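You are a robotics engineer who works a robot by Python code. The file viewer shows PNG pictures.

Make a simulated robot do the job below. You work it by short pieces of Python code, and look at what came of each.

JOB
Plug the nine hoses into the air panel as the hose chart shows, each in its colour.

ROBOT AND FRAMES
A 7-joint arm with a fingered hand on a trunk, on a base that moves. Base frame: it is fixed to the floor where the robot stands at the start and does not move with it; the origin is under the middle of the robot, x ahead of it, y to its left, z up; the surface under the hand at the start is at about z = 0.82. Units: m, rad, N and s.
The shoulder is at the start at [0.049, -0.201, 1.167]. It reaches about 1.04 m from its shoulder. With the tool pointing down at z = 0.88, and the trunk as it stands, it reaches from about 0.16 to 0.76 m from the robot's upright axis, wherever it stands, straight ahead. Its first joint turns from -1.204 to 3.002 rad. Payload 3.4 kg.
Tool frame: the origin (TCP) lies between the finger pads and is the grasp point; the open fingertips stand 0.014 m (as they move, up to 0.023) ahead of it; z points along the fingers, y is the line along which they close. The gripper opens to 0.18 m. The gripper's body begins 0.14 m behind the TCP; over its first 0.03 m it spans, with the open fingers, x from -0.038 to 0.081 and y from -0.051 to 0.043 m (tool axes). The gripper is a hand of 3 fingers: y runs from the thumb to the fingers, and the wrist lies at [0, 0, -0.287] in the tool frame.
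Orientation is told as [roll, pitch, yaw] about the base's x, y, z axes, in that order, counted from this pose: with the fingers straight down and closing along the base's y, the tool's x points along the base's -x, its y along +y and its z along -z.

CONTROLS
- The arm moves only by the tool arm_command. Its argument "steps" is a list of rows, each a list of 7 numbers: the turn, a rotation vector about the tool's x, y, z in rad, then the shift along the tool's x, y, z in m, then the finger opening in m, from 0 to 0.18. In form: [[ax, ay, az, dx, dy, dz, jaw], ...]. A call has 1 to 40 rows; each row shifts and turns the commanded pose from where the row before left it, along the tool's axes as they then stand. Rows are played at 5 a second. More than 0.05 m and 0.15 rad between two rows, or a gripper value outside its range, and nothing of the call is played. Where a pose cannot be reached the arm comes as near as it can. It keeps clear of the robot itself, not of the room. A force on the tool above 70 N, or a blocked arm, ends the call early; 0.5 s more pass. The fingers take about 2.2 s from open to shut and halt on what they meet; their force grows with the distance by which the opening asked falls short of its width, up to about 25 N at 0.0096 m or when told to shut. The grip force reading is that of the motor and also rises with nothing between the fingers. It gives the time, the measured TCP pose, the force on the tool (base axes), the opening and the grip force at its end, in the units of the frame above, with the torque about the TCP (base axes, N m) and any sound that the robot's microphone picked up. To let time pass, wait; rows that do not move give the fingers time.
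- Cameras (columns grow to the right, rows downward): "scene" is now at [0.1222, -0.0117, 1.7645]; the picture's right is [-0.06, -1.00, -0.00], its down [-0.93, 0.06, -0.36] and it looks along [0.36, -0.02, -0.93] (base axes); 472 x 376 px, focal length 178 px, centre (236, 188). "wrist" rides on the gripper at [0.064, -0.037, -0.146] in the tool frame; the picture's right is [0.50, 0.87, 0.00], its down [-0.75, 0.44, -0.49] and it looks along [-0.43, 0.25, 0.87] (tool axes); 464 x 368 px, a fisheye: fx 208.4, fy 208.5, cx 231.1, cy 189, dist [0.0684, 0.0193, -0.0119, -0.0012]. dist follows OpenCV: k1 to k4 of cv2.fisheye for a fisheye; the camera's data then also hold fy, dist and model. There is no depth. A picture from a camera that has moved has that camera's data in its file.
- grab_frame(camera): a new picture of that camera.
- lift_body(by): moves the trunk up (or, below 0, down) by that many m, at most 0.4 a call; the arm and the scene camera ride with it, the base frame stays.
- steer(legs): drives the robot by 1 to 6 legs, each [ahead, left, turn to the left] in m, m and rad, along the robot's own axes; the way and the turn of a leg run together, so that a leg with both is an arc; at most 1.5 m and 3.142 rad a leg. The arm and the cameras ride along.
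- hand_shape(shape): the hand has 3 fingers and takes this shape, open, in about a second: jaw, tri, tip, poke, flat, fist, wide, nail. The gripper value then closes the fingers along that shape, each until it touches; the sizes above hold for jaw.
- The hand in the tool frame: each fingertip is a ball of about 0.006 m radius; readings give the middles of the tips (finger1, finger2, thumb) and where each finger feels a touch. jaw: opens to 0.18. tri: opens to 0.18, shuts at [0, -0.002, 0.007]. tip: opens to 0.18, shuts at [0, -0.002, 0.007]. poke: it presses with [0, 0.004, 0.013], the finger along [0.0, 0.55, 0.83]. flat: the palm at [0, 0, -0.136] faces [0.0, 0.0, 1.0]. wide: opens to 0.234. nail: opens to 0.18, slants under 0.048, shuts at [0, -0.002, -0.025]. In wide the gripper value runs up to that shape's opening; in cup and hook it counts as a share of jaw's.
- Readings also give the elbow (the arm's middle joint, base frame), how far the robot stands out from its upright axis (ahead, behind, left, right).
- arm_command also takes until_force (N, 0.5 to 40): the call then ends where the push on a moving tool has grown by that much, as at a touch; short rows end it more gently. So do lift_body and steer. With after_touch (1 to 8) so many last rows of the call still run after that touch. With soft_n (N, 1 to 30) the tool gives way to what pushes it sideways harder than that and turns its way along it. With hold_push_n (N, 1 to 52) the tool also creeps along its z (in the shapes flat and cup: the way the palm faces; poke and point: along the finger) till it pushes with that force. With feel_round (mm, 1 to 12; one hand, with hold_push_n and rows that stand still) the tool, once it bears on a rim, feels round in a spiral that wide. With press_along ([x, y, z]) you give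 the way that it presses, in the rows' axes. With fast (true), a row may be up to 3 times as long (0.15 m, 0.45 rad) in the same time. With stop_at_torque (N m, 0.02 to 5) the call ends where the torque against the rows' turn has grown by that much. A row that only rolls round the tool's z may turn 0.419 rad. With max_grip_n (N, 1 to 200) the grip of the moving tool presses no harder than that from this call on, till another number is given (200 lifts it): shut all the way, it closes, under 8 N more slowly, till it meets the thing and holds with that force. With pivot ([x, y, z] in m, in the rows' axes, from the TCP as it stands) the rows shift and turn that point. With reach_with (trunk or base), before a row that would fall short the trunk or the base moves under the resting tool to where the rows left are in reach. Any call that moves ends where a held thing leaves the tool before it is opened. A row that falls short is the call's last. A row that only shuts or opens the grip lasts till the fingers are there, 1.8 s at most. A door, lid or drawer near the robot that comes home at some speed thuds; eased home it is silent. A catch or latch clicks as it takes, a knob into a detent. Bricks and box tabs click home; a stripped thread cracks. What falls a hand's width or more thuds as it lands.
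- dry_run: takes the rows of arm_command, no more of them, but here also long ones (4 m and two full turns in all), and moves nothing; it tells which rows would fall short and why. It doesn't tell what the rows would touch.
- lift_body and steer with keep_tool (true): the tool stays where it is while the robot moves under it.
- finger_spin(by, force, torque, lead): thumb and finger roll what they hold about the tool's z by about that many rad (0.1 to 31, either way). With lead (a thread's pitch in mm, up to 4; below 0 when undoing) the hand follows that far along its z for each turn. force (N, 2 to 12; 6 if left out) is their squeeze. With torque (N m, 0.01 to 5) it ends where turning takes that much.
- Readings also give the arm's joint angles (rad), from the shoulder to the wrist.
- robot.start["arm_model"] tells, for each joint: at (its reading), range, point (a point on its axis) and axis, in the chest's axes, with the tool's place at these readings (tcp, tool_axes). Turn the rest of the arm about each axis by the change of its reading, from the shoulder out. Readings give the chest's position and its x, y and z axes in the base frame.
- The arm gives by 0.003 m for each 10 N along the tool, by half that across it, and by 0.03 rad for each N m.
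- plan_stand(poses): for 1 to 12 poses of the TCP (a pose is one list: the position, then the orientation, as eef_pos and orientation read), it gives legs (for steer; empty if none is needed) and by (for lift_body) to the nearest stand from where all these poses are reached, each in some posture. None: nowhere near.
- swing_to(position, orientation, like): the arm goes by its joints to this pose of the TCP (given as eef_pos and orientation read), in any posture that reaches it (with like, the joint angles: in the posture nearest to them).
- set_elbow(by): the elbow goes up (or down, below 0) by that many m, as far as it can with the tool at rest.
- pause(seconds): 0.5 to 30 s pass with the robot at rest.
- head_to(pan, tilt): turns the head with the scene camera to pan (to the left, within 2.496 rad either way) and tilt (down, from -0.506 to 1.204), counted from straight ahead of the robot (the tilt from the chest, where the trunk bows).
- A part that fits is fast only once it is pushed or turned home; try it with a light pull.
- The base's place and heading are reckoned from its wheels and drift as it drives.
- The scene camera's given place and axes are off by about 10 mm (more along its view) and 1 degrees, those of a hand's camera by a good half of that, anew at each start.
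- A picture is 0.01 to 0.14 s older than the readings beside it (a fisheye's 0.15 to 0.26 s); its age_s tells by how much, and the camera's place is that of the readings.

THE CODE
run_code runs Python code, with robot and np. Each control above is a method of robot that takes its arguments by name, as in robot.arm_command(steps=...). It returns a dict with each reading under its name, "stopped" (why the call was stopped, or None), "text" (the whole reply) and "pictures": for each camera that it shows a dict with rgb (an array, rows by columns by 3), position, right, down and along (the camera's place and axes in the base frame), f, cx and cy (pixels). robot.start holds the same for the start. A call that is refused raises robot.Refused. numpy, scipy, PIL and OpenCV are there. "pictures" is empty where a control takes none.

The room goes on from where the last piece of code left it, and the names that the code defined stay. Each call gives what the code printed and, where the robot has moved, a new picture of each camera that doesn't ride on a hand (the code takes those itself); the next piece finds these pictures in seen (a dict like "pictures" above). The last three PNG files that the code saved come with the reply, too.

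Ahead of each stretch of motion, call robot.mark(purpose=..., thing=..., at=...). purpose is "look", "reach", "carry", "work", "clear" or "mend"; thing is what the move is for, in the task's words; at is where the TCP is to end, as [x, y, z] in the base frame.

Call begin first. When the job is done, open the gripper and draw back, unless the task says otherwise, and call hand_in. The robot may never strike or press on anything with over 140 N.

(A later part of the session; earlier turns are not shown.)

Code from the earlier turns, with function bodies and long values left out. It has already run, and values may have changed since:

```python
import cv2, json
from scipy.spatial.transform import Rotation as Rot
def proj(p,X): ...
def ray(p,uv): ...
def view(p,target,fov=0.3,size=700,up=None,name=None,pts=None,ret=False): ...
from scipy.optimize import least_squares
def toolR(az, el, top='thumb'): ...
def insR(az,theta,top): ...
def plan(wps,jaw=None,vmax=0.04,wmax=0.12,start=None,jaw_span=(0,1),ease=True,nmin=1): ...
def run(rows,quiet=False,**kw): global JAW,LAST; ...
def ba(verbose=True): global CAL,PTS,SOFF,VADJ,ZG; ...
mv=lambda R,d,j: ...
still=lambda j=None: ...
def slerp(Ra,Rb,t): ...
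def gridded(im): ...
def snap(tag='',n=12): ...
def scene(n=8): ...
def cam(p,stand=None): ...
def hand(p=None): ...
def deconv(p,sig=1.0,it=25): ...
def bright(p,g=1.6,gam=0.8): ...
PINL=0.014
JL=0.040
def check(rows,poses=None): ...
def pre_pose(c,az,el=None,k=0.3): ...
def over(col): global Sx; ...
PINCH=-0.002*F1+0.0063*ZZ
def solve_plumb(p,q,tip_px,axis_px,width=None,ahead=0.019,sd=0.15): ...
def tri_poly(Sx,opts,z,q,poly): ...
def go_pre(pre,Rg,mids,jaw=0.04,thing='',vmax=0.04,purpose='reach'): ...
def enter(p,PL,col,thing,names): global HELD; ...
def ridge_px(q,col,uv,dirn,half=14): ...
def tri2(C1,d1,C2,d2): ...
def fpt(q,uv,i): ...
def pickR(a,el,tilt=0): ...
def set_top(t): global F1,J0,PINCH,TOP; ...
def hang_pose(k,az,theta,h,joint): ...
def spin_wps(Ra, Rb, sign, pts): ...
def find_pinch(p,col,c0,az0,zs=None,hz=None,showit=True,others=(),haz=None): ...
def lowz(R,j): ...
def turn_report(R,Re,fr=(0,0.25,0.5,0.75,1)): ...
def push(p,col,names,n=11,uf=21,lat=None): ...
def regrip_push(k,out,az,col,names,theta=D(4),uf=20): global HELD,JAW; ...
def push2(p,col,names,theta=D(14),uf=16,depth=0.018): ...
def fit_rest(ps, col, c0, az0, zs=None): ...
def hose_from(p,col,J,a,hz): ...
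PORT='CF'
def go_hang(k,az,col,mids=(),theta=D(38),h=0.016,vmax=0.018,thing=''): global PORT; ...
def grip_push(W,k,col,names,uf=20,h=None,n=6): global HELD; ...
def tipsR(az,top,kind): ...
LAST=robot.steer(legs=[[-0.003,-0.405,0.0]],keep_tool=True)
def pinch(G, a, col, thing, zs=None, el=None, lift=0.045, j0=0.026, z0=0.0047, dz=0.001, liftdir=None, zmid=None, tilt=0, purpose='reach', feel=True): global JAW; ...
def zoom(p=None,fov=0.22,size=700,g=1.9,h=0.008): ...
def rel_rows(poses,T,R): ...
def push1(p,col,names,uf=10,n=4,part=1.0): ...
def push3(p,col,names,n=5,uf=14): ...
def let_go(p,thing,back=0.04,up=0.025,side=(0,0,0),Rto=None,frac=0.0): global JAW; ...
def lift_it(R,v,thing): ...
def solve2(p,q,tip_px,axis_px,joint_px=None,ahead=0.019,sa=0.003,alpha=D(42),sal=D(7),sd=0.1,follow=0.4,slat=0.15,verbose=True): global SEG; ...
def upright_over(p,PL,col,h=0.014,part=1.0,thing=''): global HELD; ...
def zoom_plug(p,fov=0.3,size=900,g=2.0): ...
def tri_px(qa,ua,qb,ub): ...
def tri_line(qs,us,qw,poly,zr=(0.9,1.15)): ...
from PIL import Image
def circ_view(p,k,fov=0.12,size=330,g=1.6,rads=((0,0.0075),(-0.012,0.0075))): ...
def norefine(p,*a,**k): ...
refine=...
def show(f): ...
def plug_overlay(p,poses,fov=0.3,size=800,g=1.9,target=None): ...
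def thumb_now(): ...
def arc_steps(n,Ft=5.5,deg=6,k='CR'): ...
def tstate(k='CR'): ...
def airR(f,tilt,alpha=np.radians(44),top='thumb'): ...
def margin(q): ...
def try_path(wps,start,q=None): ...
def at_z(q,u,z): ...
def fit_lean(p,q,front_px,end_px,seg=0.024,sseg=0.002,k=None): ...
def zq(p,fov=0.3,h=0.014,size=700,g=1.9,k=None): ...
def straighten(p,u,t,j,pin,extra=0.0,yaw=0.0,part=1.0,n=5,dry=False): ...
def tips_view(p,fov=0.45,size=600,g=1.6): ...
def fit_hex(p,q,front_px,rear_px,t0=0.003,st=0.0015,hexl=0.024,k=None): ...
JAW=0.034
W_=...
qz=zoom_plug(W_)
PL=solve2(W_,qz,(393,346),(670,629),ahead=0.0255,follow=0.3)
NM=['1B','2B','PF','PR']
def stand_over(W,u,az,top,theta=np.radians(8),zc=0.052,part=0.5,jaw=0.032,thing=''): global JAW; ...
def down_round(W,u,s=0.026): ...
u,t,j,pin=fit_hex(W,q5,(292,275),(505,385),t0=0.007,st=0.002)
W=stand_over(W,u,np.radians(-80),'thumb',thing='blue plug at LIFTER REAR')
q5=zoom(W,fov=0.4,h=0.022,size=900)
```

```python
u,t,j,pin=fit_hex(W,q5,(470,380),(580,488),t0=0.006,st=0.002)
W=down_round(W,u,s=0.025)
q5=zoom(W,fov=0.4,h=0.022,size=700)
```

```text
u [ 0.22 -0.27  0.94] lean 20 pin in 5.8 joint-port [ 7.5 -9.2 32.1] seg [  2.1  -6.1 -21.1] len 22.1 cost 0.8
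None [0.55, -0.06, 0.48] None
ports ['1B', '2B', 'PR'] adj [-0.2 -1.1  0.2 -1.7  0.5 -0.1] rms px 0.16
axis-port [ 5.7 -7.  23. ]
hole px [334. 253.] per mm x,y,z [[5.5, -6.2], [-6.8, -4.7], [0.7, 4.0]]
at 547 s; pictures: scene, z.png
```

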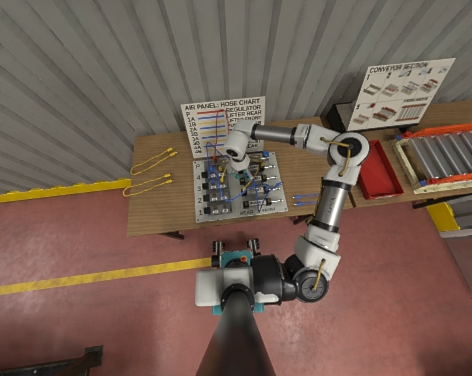

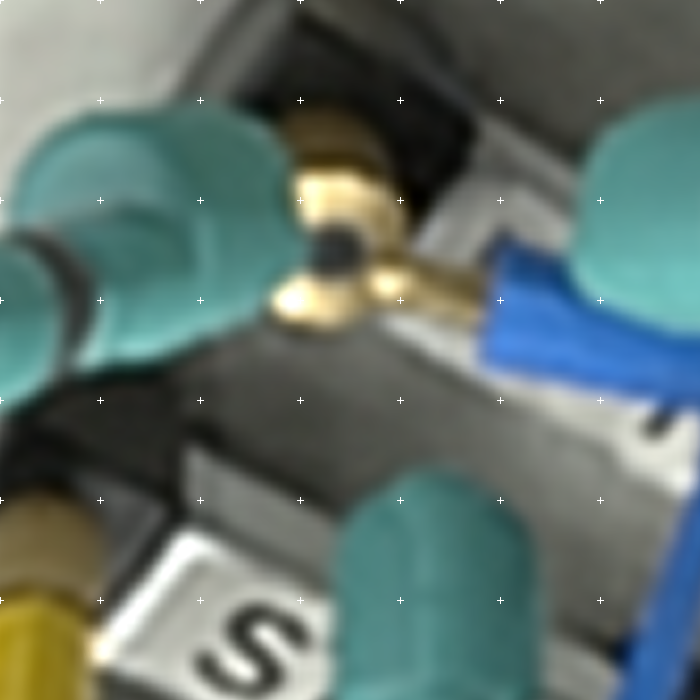

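```python
W=snap('LR out',16); refine(W,NM)
Image.fromarray(np.clip(np.asarray(bright(W,1.4)['rgb']),0,255).astype(np.uint8)).resize((1160,920),Image.LANCZOS).save('w.png')
q6=view(bright(deconv(cam(W),1.0,12),1.6),PTS['LR']+np.array([0.005,-0.03,0.0]),fov=0.55,size=900,up=(1,0,0),ret=True)
Image.fromarray(gridded(np.asarray(q6['rgb']).astype(np.uint8))).save('z.png')
S=scene()
qs=view(bright(cam(S),1.3),[0.56,-0.12,0.9],fov=0.45,size=900,up=(1,0,0),ret=True)
Image.fromarray(gridded(np.asarray(qs['rgb']).astype(np.uint8))).save('b.png')
T_,R_=hand(W)
for t_ in LAST['fingertips']: print(((T_+R_@np.array(t_)-PTS['LR'])*1000).round(1))
print(proj(q6,PTS['LR']),cam(W)['position'])
```

```text
ports ['1B', '2B', 'PR'] adj [-0.2 -1.   0.1 -1.7  0.4 -0.1] rms px 0.16
[ 26.9 -15.7  22.8]
[-10.2 -22.4  24.5]
[ 1.8 14.3 19.1]
[236.84058045 521.13721278] [0.65969245 0.04783483 1.05822333]
at 547 s; pictures: w.png, z.png, b.png
```

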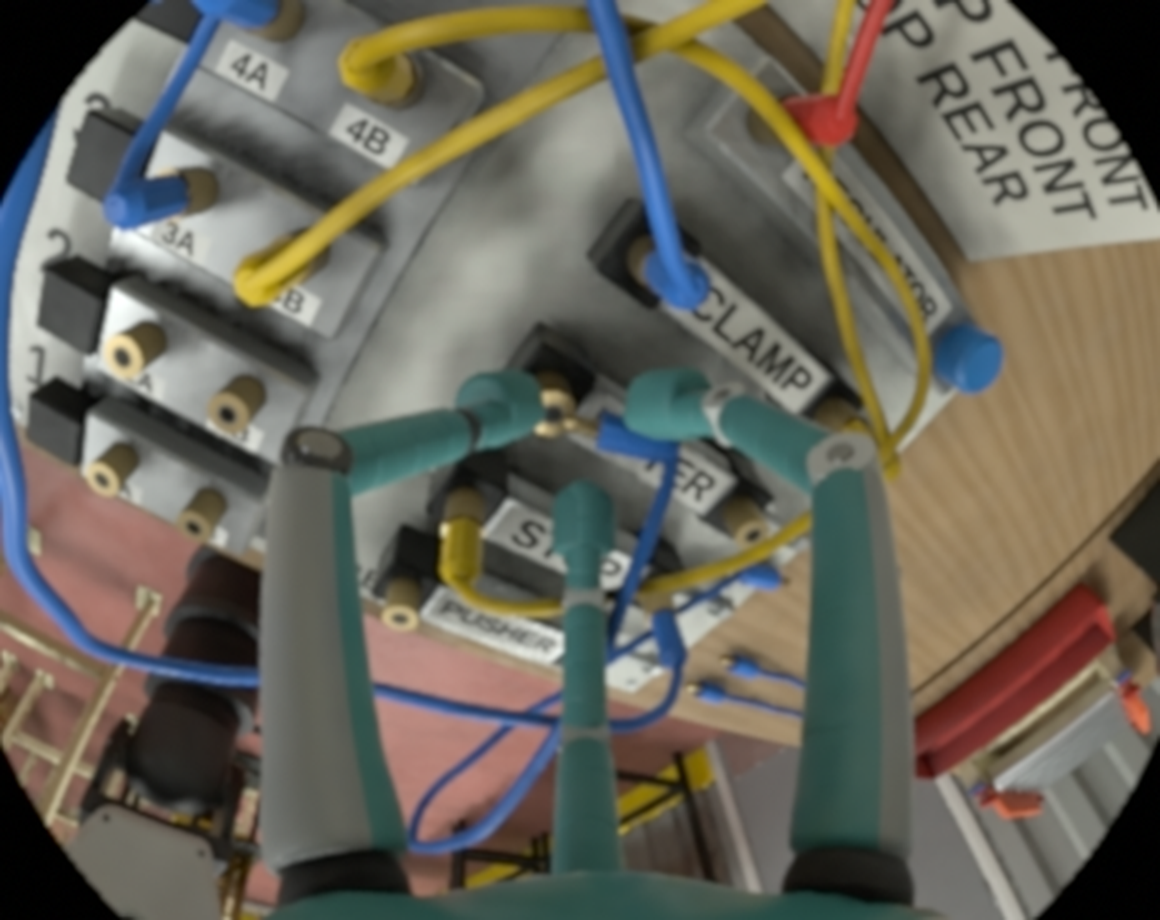

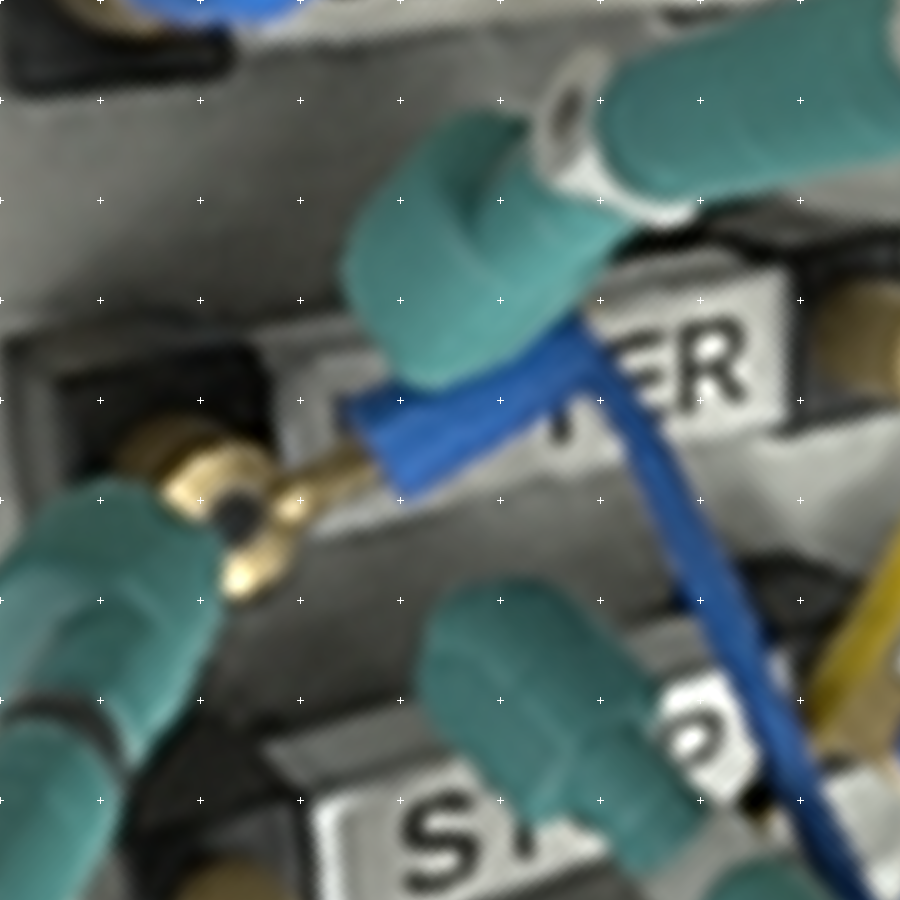

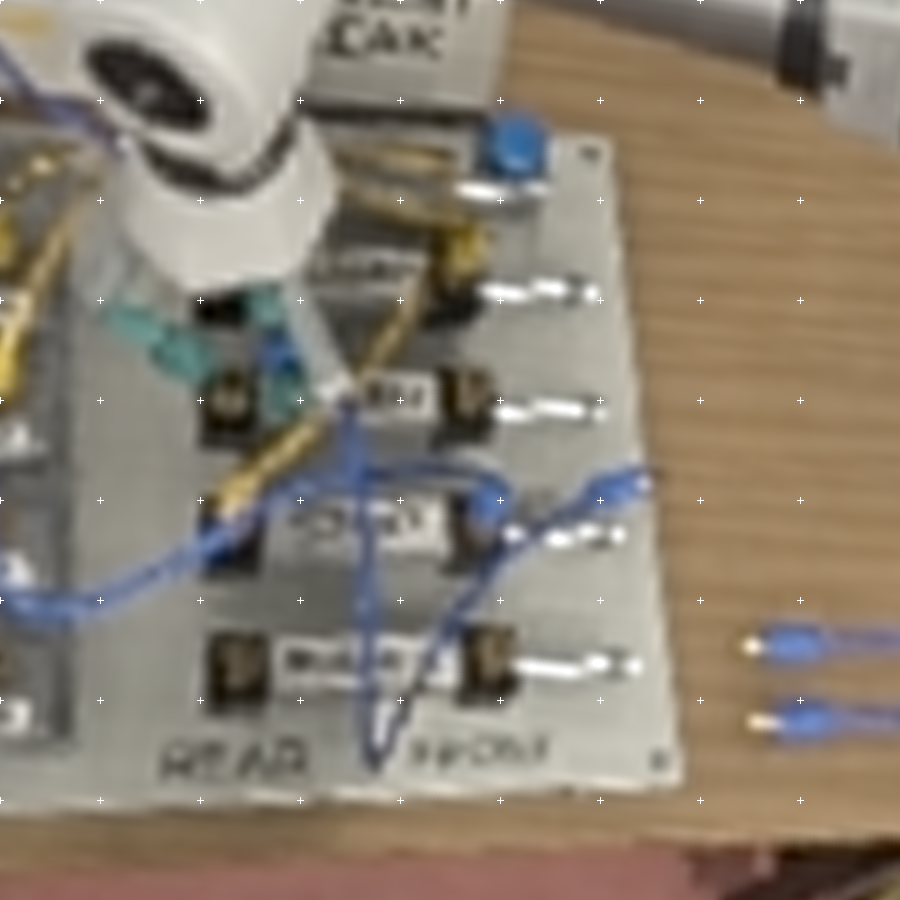

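```python
tipw=at_z(q6,(290,505),PTS['LR'][2]+0.0025); print('tip',((tipw-PTS['LR'])*1000).round(1))
C=np.array(q6['position']); dj=ray(q6,(572,348)); dj/=np.linalg.norm(dj)
b=dj@(C-tipw); c_=(C-tipw)@(C-tipw)-0.0378**2
for sg in (-1,1):
    s_=-b+sg*np.sqrt(b*b-c_); print('joint',((C+dj*s_-PTS['LR'])*1000).round(1))
q7=view(bright(cam(W),1.5),[0.53,-0.11,0.93],fov=0.9,size=1000,up=(1,0,0),ret=True)
Image.fromarray(gridded(np.asarray(q7['rgb']).astype(np.uint8))).save('w.png')
pl=[(590,375),(630,440),(690,560),(760,710),(830,860)]
for u_ in [(345,415),(355,450),(365,500)]: print(u_,tri_line(qs,u_,q6,pl,zr=(0.85,1.1)))
```

```text
tip [ 1.8 -6.1  2.5]
code281:5: RuntimeWarning: invalid value encountered in sqrt
  s_=-b+sg*np.sqrt(b*b-c_); print('joint',((C+dj*s_-PTS['LR'])*1000).round(1))
joint [nan nan nan]
joint [nan nan nan]
(345, 415) (array([ 0.56 , -0.064,  0.933]), np.float64(63.8))
(355, 450) (array([ 0.549, -0.071,  0.92 ]), np.float64(100.1))
(365, 500) (array([ 0.532, -0.079,  0.9  ]), np.float64(155.5))
at 547 s; pictures: w.png
```

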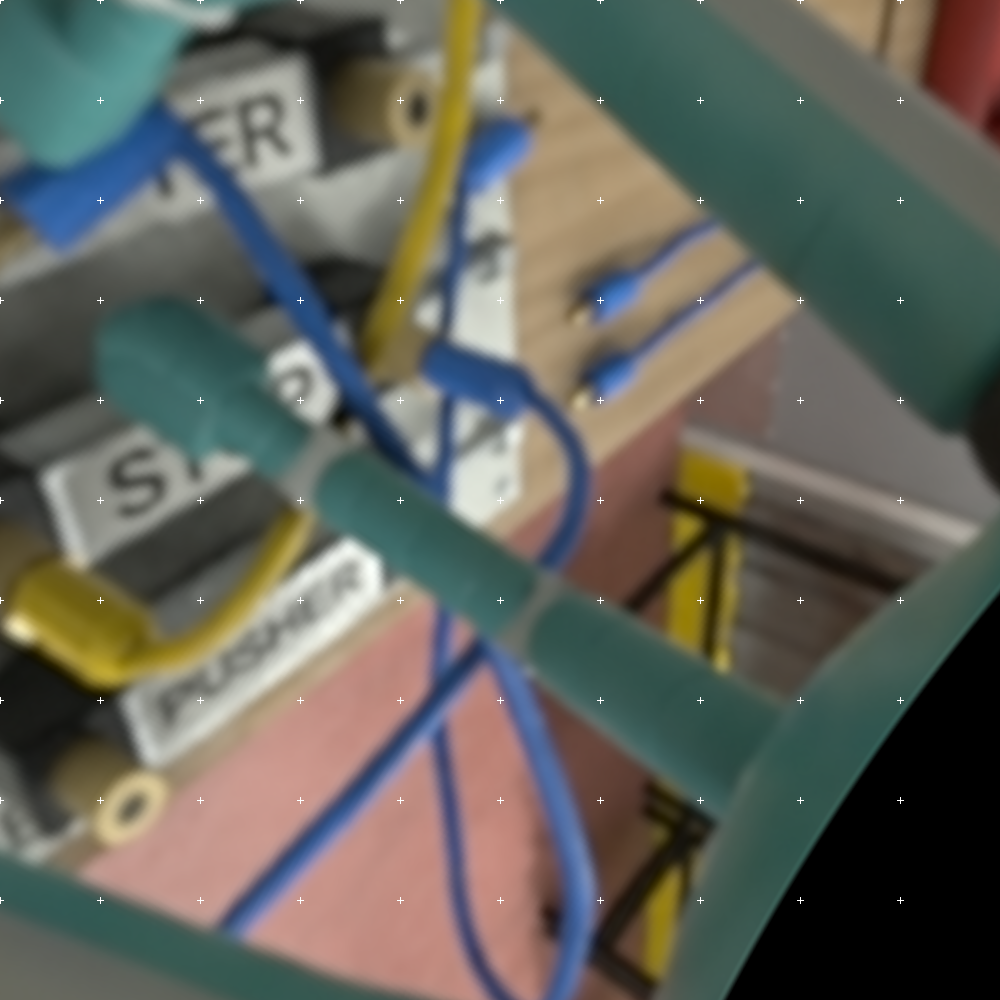

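```python
Jw_=C+dj*(-b); print('joint',Jw_.round(4),((Jw_-PTS['LR'])*1000).round(1),np.linalg.norm(Jw_-tipw))
pl=[(180,130),(260,255),(350,385),(430,490),(500,660),(550,780),(585,880),(575,960),(550,1000)]
for u_ in [(345,415),(355,450),(365,500),(370,600),(375,700),(378,765)]: print(u_,tri_line(qs,u_,q7,pl,zr=(0.85,1.15)))
pl2=[(465,190),(455,260),(447,330),(447,450),(443,620),(440,740),(452,850),(475,950),(505,1000)]
for u_ in [(590,497),(540,525),(500,565),(460,620),(420,690),(395,740)]: print(u_,tri_line(qs,u_,q7,pl2,zr=(0.82,1.15)))
print('plug2',tri_px(qs,(615,487),q7,(497,152)))
pl3=[(230,930),(350,790),(480,650),(550,560),(578,490),(565,430),(525,385)]
for u_ in [(200,560),(260,510),(330,478),(400,470),(460,472)]: print('4A',u_,tri_line(qs,u_,q7,pl3,zr=(0.88,1.15)))
pl4=[(120,660),(200,635),(260,580),(300,515),(375,350),(420,240),(455,110),(465,0)]
for u_ in [(250,480),(300,435),(370,365),(400,315)]: print('SR',u_,tri_line(qs,u_,q7,pl4,zr=(0.88,1.15)))
```

```text
joint [ 0.6192 -0.0565  0.9001] [ 21.3 -36.9  17.9] 0.039598361218650444
(345, 415) (array([ 0.546, -0.06 ,  0.966]), np.float64(1.9))
(355, 450) (array([ 0.529, -0.064,  0.97 ]), np.float64(1.6))
(365, 500) (array([ 0.503, -0.068,  0.978]), np.float64(1.1))
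(370, 600) (array([ 0.457, -0.069,  0.984]), np.float64(0.3))
(375, 700) (array([ 0.417, -0.074,  0.972]), np.float64(9.3))
(378, 765) (array([ 0.392, -0.077,  0.963]), np.float64(42.5))
(590, 497) (array([ 0.565, -0.206,  0.837]), np.float64(1.9))
(540, 525) (array([ 0.54 , -0.174,  0.858]), np.float64(1.4))
(500, 565) (array([ 0.511, -0.149,  0.878]), np.float64(0.9))
(460, 620) (array([ 0.477, -0.125,  0.897]), np.float64(2.7))
(420, 690) (array([ 0.438, -0.104,  0.914]), np.float64(1.1))
(395, 740) (array([ 0.41 , -0.089,  0.934]), np.float64(0.5))
plug2 (array([ 0.57231833, -0.22061656,  0.83753654]), np.float64(0.002946075303497205))
4A (200, 560) (array([ 0.484, -0.001,  0.939]), np.float64(78.8))
4A (260, 510) (array([ 0.505, -0.025,  0.951]), np.float64(3.2))
4A (330, 478) (array([ 0.52 , -0.055,  0.956]), np.float64(2.8))
4A (400, 470) (array([ 0.527, -0.087,  0.955]), np.float64(2.4))
4A (460, 472) (array([ 0.531, -0.116,  0.946]), np.float64(1.7))
SR (250, 480) (array([ 0.532, -0.024,  0.915]), np.float64(2.6))
SR (300, 435) (array([ 0.55 , -0.044,  0.931]), np.float64(2.5))
SR (370, 365) (array([ 0.587, -0.076,  0.932]), np.float64(0.7))
SR (400, 315) (array([ 0.613, -0.089,  0.934]), np.float64(1.5))
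at 547 s; pictures: none, as the robot has not moved
```

```python
T_,R_=hand(W)
Rn=toolR(np.radians(0),np.radians(88),'thumb'); print(Rn.round(2))
pn=np.array([0.600,-0.055,0.965])
wps=[(T_+np.array([0,0.002,0.022]),slerp(R_,Rn,0.1)),(np.array([0.601,-0.04,0.955]),slerp(R_,Rn,0.55)),(pn,Rn)]
rows,poses=plan(wps,jaw=0.036,vmax=0.01,wmax=0.13,start=(T_,R_))
if check(rows,poses):
    robot.mark(purpose='mend',thing='blue hose at LIFTER REAR',at=[0.602,-0.057,0.922])
    run(rows+[still(0.036)]*3,quiet=True); JAW=0.036
    print(LAST['stopped'],LAST.get('mean force'),LAST['joint angles'],LAST.get('heard'))
W=snap('LR above',16); refine(W,['LR','LF','PF','PR','2B'])
Image.fromarray(np.clip(np.asarray(bright(W,1.4)['rgb']),0,255).astype(np.uint8)).resize((1160,920),Image.LANCZOS).save('w.png')
q6=view(bright(deconv(cam(W),1.0,12),1.6),PTS['LR']+np.array([0.0,-0.03,0.02]),fov=0.55,size=900,up=(1,0,0),ret=True)
Image.fromarray(gridded(np.asarray(q6['rgb']).astype(np.uint8))).save('z.png')
S=scene()
qs=view(bright(cam(S),1.3),[0.56,-0.08,0.9],fov=0.45,size=900,up=(1,0,0),ret=True)
Image.fromarray(gridded(np.asarray(qs['rgb']).astype(np.uint8))).save('b.png')
```

```text
[[ 0.   -1.    0.03]
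 [-1.    0.    0.  ]
 [ 0.   -0.03 -1.  ]]
17 every row is in reach | model: end [ 1.99  0.69 -1.78  1.77 -1.36  1.51  1.05] err 0.0000
None [0.25, -0.27, 0.15] [2.304, 0.593, -2.194, 1.801, -1.127, 1.239, 0.972] None
ports ['LR', 'LF', 'PF'] adj [ 0.8 -0.5  0.2 -0.2 -0.7  3.4] rms px 0.17
at 551 s; pictures: scene, w.png, z.png, b.png
```

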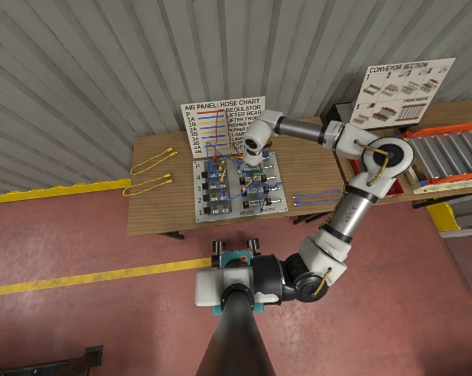

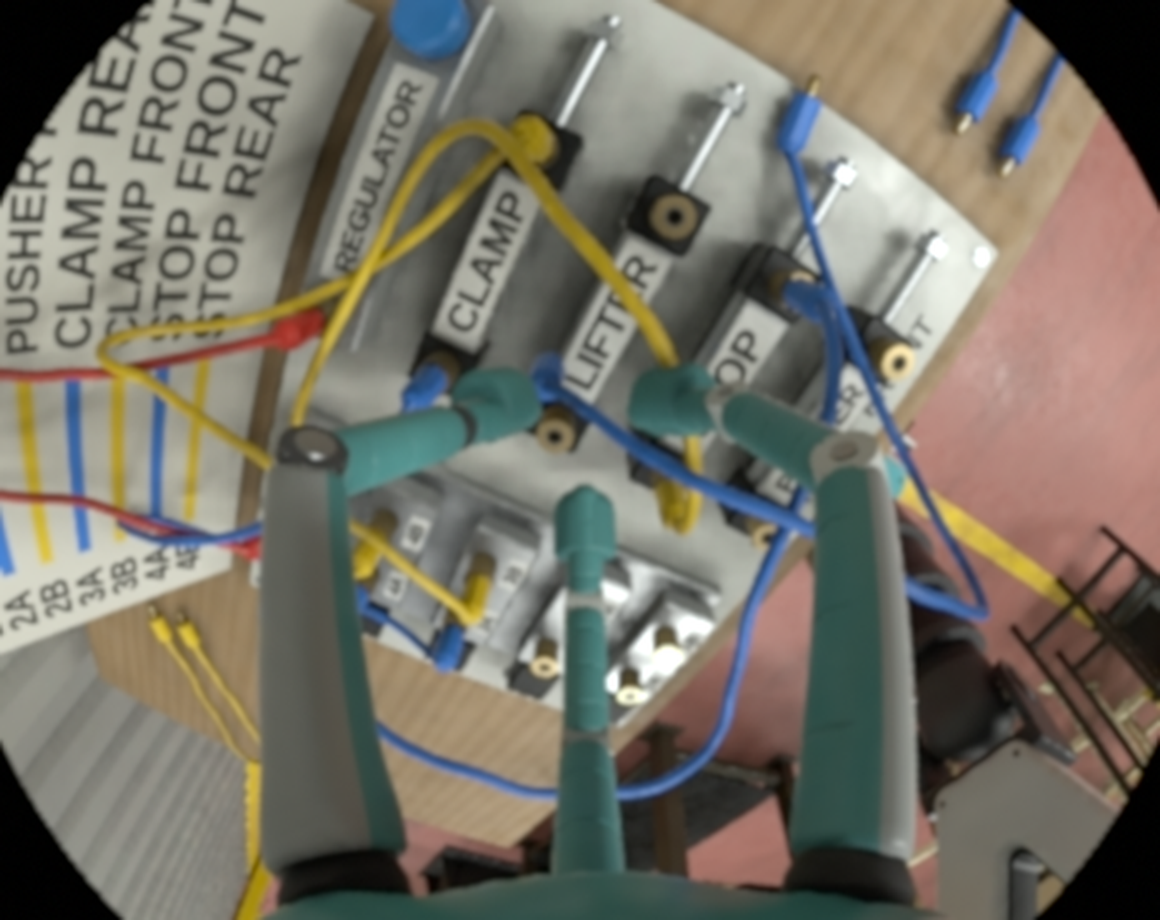

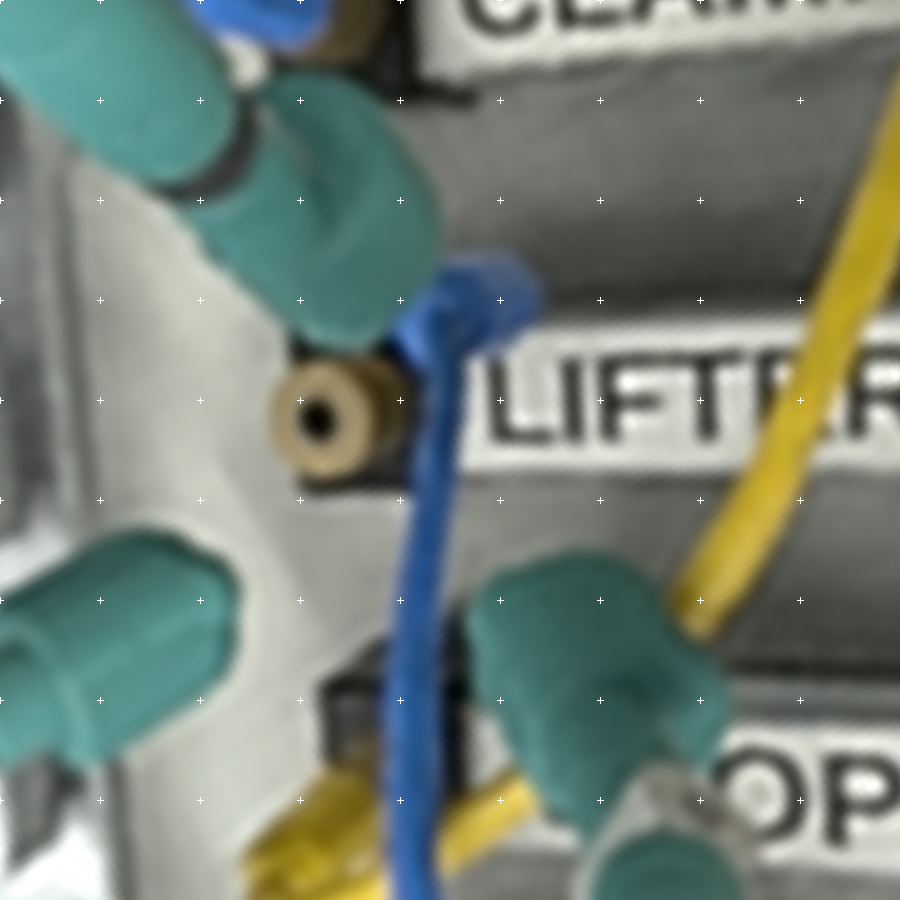

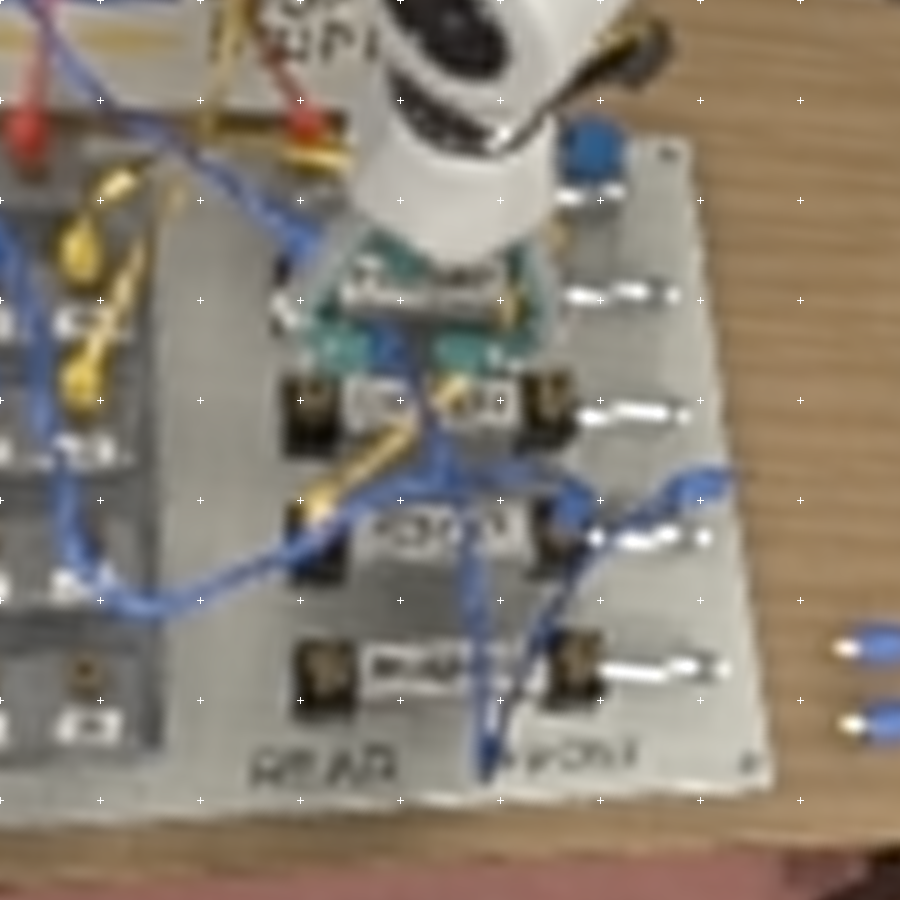

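```python
pl=[(447,325),(440,400),(428,520),(415,650),(412,780),(415,900)]
for u_ in [(400,362),(408,382),(425,420),(440,455)]: print(u_,tri_line(qs,u_,q6,pl,zr=(0.85,1.1)))
print('barrel',tri_px(qs,(390,347),q6,(475,308)))
q8=view(bright(deconv(cam(W),1.0,12),2.2),np.array([0.618,-0.048,0.89]),fov=0.2,size=700,up=(1,0,0),ret=True)
im=np.ascontiguousarray(q8['rgb'].astype(np.uint8))
Image.fromarray(gridded(im)).save('z.png')
print(q8['f'],q8['position'],proj(q8,PTS['LR']))
q9=view(bright(deconv(cam(scene(24)),1.0,12),1.6),np.array([0.61,-0.048,0.89]),fov=0.12,size=700,up=(1,0,0),ret=True)
Image.fromarray(gridded(np.asarray(q9['rgb']).astype(np.uint8))).save('b.png')
print([proj(q9,PTS[k]).round() for k in ('LR','LF')],q9['position'])
```

```text
(400, 362) (array([ 0.595, -0.053,  0.921]), np.float64(1.6))
(408, 382) (array([ 0.579, -0.055,  0.933]), np.float64(2.6))
(425, 420) (array([ 0.554, -0.061,  0.95 ]), np.float64(2.4))
(440, 455) (array([ 0.541, -0.069,  0.94 ]), np.float64(99.8))
barrel (array([ 0.61704486, -0.0507673 ,  0.89073285]), np.float64(0.002671087949327203))
3488.325548140733 [ 0.63646419 -0.12367559  1.12041375] [ 21.433606   601.37371596]
[array([173., 428.]), array([885., 414.])] [0.21509233 0.048546   1.75941055]
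at 551 s; pictures: z.png, b.png
```

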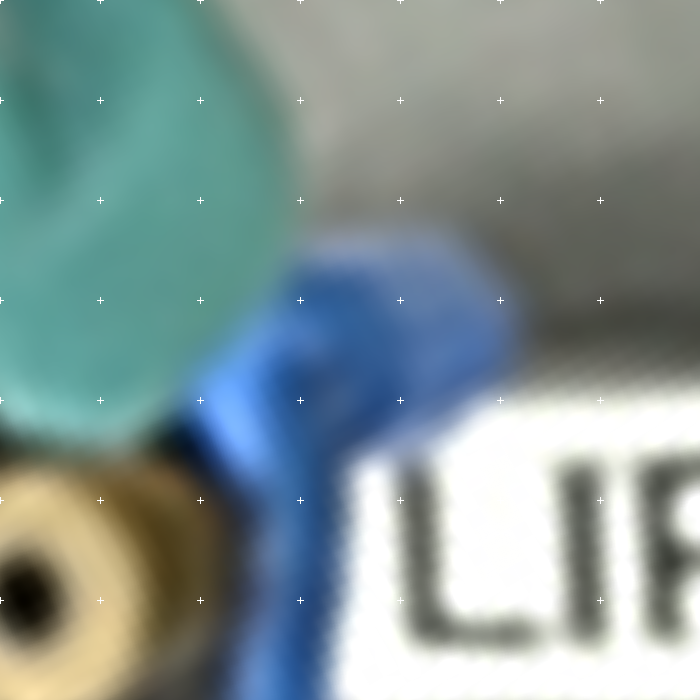

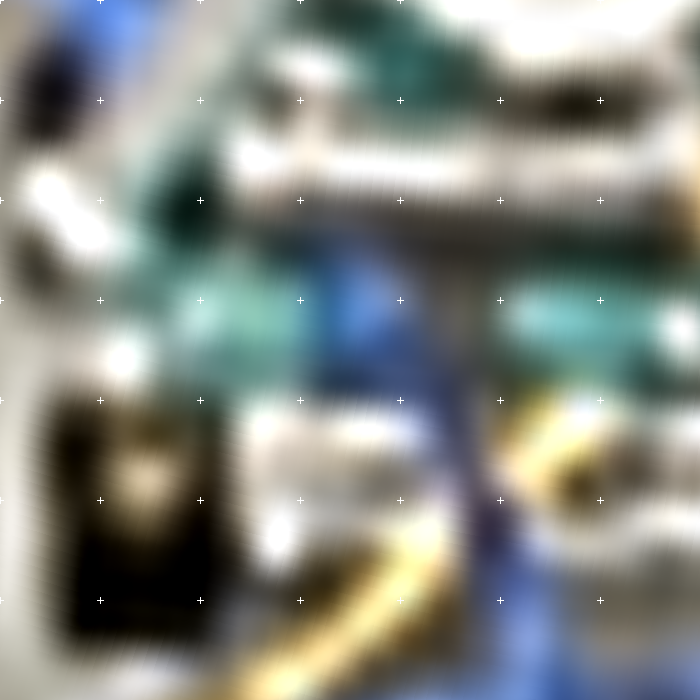

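```python
Wp,qp=W,q8
T_,R_=hand(W)
Rn=toolR(np.radians(0),np.radians(90),'thumb')
pg=np.array([0.617,-0.050,0.920])-Rn@np.array([0,0,0.0065])
rows,poses=plan([(pg,Rn)],jaw=0.032,vmax=0.012,wmax=0.1,start=(T_,R_))
robot.mark(purpose='reach',thing='blue plug for LIFTER REAR',at=[0.617,-0.05,0.90])
run(rows+[still(0.032)]*3,quiet=True); JAW=0.032
print(LAST['stopped'],LAST.get('mean force'),LAST.get('touch'))
W=snap('LR above',16); refine(W,['LR','LF','PF','PR','2B'])
q8=view(bright(deconv(cam(W),1.0,12),2.0),np.array([0.617,-0.05,0.89]),fov=0.4,size=900,up=(1,0,0),ret=True)
im=np.ascontiguousarray(q8['rgb'].astype(np.uint8))
for h in (0.878,0.902):
    for a_ in np.linspace(0,2*np.pi,24):
        uu=proj(q8,np.array([0.617+0.0075*np.cos(a_),-0.05+0.0075*np.sin(a_),h])); cv2.circle(im,(int(uu[0]),int(uu[1])),2,(255,0,0),-1)
Image.fromarray(gridded(im)).save('z.png')
```

```text
None [0.24, -0.05, 0.86] None
ports ['LR', 'LF', 'PF'] adj [-0.5 -0.   0.2 -0.5  1.5 -0.5] rms px 0.14
at 553 s; pictures: scene, z.png
```

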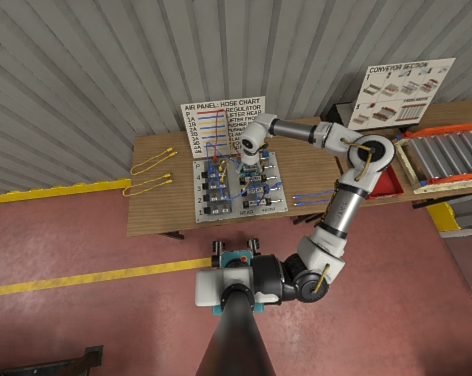

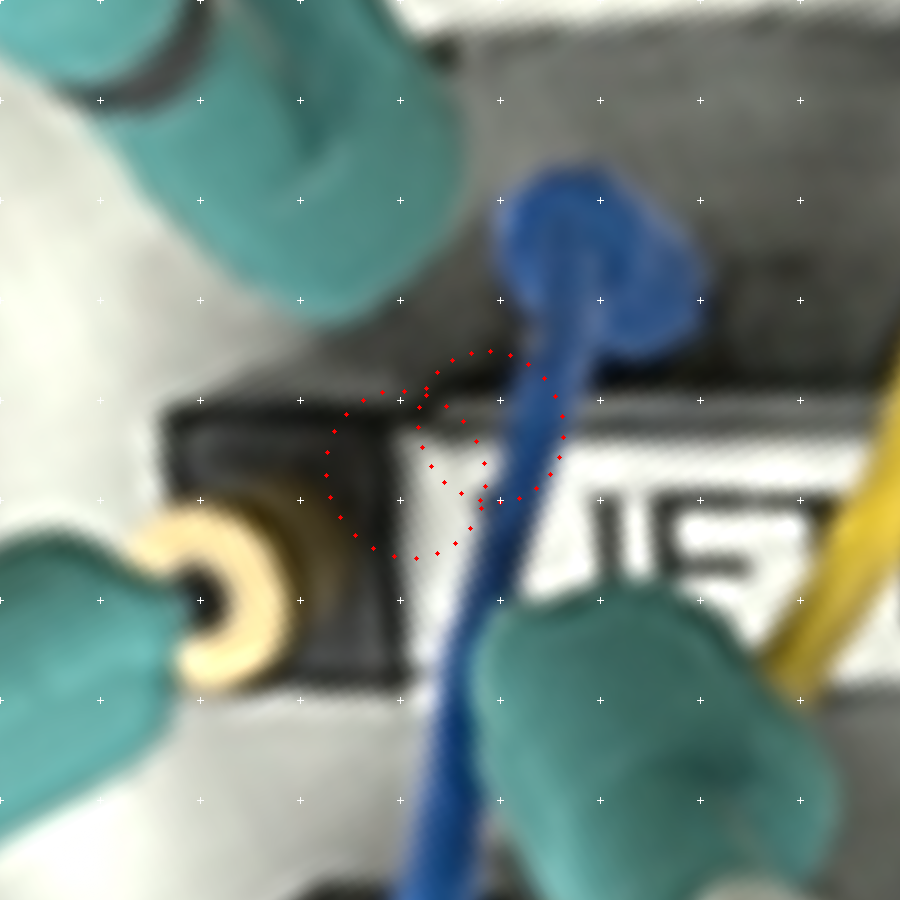

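```python
def r_(x):
    tip=np.array([x[0],x[1],0.827+0.0025]); u=np.array([x[2],x[3],1.]); u/=np.linalg.norm(u)
    return np.r_[proj(q8,tip+u*(PINL-0.0025))-np.array((640,295)),proj(q8,tip+u*(PINL+0.024-0.0025))-np.array((567,237))]
o=least_squares(r_,[0.63,-0.05,0,0],x_scale=[0.001,0.001,0.05,0.05]); x=o.x
tip=np.array([x[0],x[1],0.8295]); u=np.array([x[2],x[3],1.]); u/=np.linalg.norm(u); Jp=tip+u*(JL-0.0025)
print('tip',tip.round(4),'u',u.round(2),'joint',Jp.round(4),'width px',0.015*q8['f']/np.linalg.norm(Jp-np.array(q8['position'])),q8['position'])
S=scene(16)
qs=view(bright(deconv(cam(S),1.0,12),1.3),[0.58,-0.06,0.9],fov=0.25,size=800,up=(1,0,0),ret=True)
im=np.ascontiguousarray(qs['rgb'].astype(np.uint8))
for X in (Jp,PTS['LR'],PTS['LF'],PTS['SR']):
    uu=proj(qs,X); cv2.circle(im,(int(uu[0]),int(uu[1])),4,(255,0,0),-1)
Image.fromarray(gridded(im)).save('b.png')
Image.fromarray(np.clip(np.asarray(bright(W,1.4)['rgb']),0,255).astype(np.uint8)).resize((1160,920),Image.LANCZOS).save('w.png')
C=np.array(q8['position'])
for el in (42,48,54):
    out=[]
    for px in [(555,370),(505,550),(455,700),(440,880)]:
        d=ray(q8,px); d/=np.linalg.norm(d); ss=np.linspace(0.1,0.26,800); X=C+ss[:,None]*d
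        e=np.degrees(np.arctan2(X[:,2]-Jp[2],np.linalg.norm(X[:,:2]-Jp[:2],axis=1))); i=np.argmin(abs(e-el)+(ss<0.13)*99); out.append(X[i].round(4))
    print(el,out)
```

```text
tip [ 0.6216 -0.0562  0.8295] u [0.36 0.09 0.93] joint [ 0.635  -0.0529  0.8644] width px 146.70700202535352 [ 0.65733132 -0.11679531  1.08102242]
42 [array([ 0.6227, -0.0559,  0.8757]), array([ 0.6076, -0.0551,  0.889 ]), array([ 0.596 , -0.0538,  0.8995]), array([ 0.5835, -0.0564,  0.9108])]
48 [array([ 0.6231, -0.0566,  0.8782]), array([ 0.6088, -0.0566,  0.8936]), array([ 0.5981, -0.0559,  0.9056]), array([ 0.5868, -0.059 ,  0.9183])]
54 [array([ 0.6236, -0.0575,  0.8812]), array([ 0.6103, -0.0584,  0.8992]), array([ 0.6005, -0.0584,  0.9126]), array([ 0.5905, -0.0621,  0.9269])]
at 553 s; pictures: b.png, w.png
```

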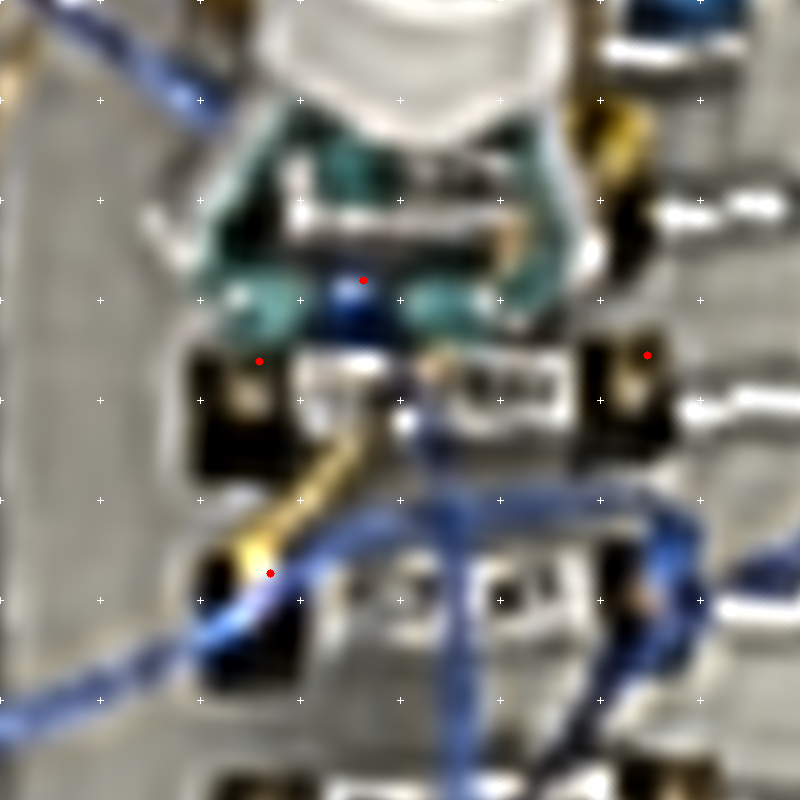

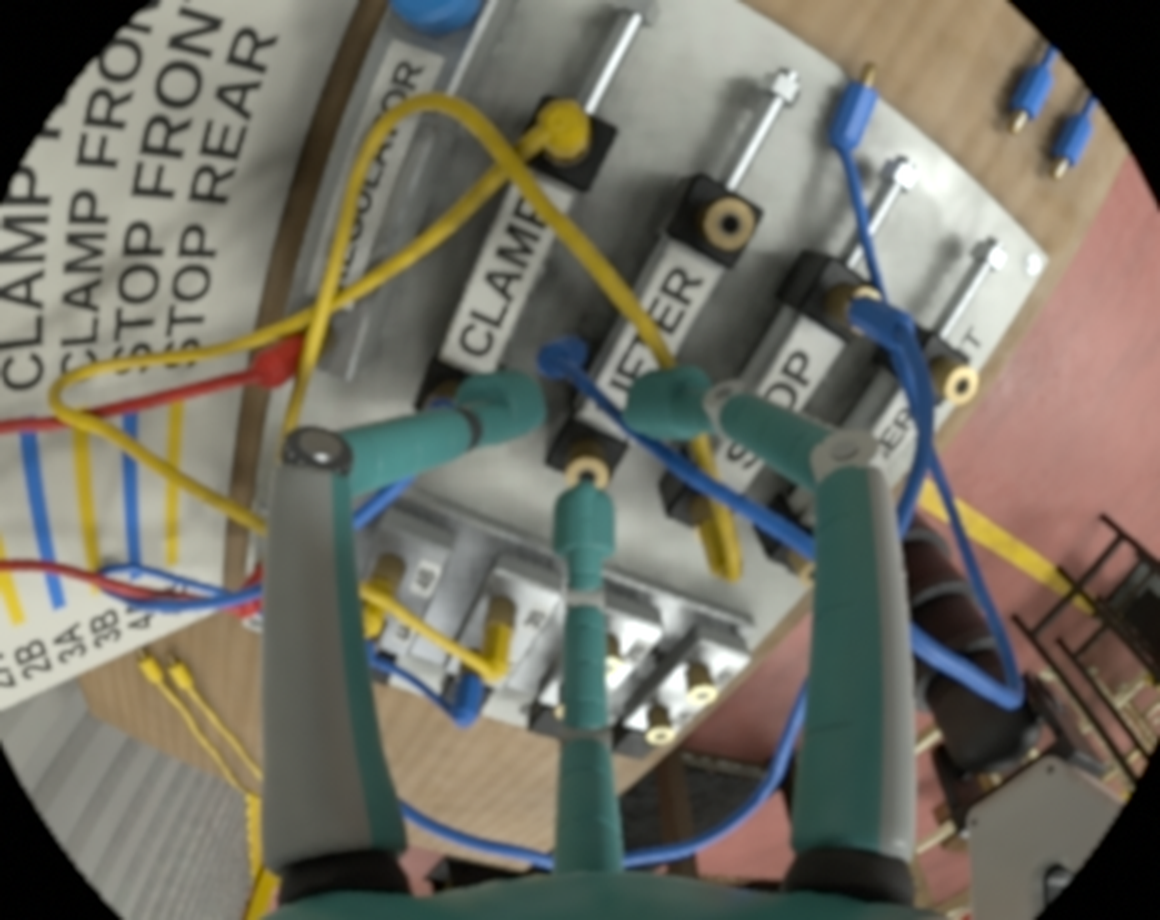

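```python
T_,R_=hand(W)
fd=np.array([0.6085,-0.056,0.8915])-Jp; fd/=np.linalg.norm(fd)
Gp=Jp+fd*0.025; print(Gp,fd)
Rg=Rot.from_rotvec([np.radians(5),0,0]).as_matrix()@toolR(np.radians(6),np.radians(98),'thumb')
Tg=Gp-Rg@PINCH
rows,poses=plan([(Tg+np.array([0,0,0.012]),Rg),(Tg,Rg)],vmax=0.008,wmax=0.08,start=(T_,R_))
for r in rows: r[6]=0.024
if check(rows,poses):
    robot.mark(purpose='mend',thing='blue hose at LIFTER REAR',at=[float(x) for x in Tg])
    run(rows+[still(0.024)]*2,quiet=True); JAW=0.024
    print(LAST['stopped'],LAST.get('mean force'),LAST.get('touch'),LAST['eef_pos'],Tg.round(4))
W=snap('LR pinch',16); refine(W,['LF','PF','PR'])
Image.fromarray(tips_view(W,fov=0.6,size=900,g=1.9)).save('a.png')
```

```text
[ 0.61758558 -0.0549411   0.88219749] [-0.69641055 -0.08116504  0.71303898]
7 every row is in reach | model: end [ 1.83  0.66 -1.83  1.57 -1.28  1.45  0.75] err 0.0000
None [-0.59, 0.83, 1.89] None [0.6208, -0.0545, 0.8873] [ 0.6204 -0.0552  0.8882]
ports ['LF'] adj [-0.1 -0.4  0.1 -0.3  0.1  0.2] rms px 0.02
at 556 s; pictures: scene, a.png
```

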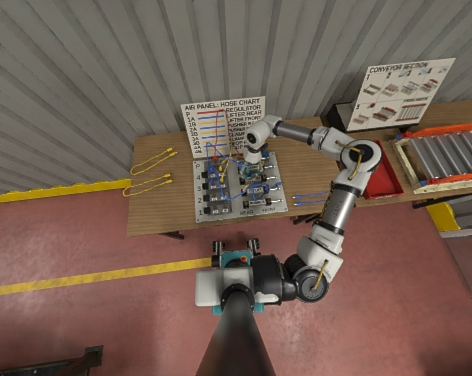

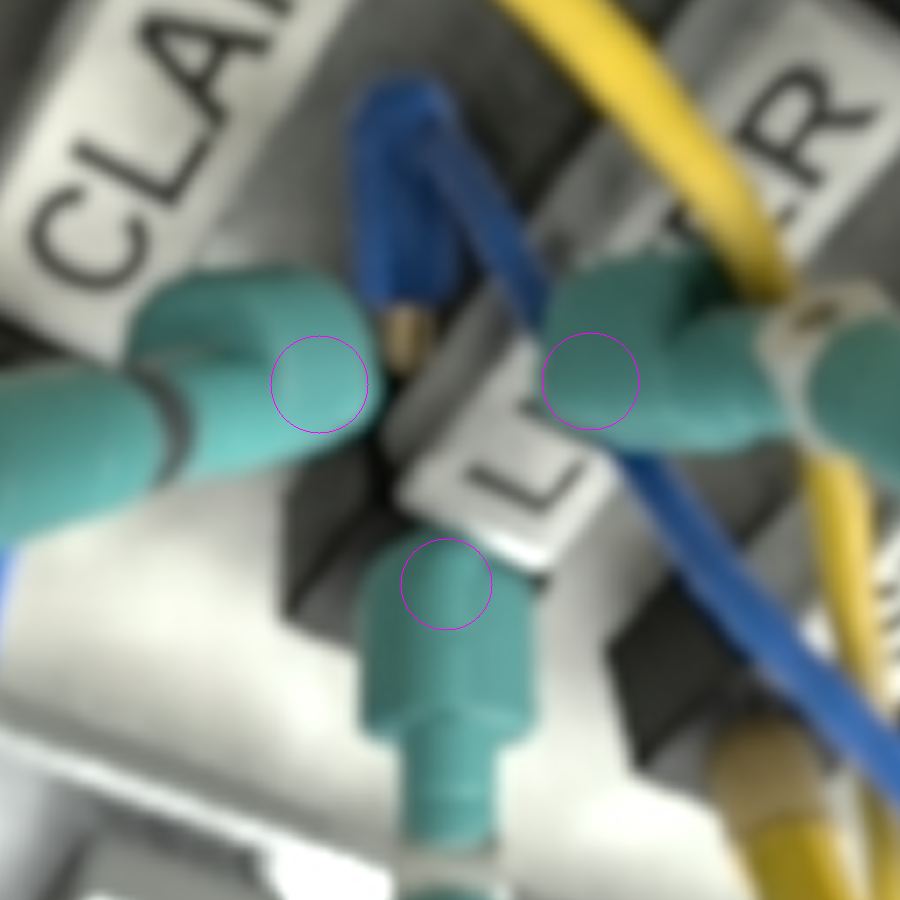

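```python
W=snap('LR pinch',16); refine(W,['LF','PF','PR'])
T_,R_=hand(W)
q8=view(bright(deconv(cam(W),1.0,12),1.9),np.array([0.605,-0.068,0.875]),fov=0.8,size=1000,up=(1,0,0),ret=True)
Image.fromarray(gridded(np.asarray(q8['rgb']).astype(np.uint8))).save('z.png')
S=scene(16)
qs=view(bright(deconv(cam(S),1.0,12),1.3),[0.56,-0.08,0.9],fov=0.3,size=800,up=(1,0,0),ret=True)
Image.fromarray(gridded(np.asarray(qs['rgb']).astype(np.uint8))).save('b.png')
for t_ in LAST['fingertips']: print((T_+R_@np.array(t_)).round(4))
print(q8['position'],q8['f'])
```

```text
ports ['LF'] adj [-0.1 -0.4  0.1 -0.3  0.1  0.1] rms px 0.02
[ 0.6124 -0.0728  0.8821]
[ 0.6092 -0.0396  0.8844]
[ 0.6375 -0.0521  0.8785]
[ 0.69022296 -0.12720009  1.02992736] 1182.6112100195553
at 556 s; pictures: z.png, b.png
```

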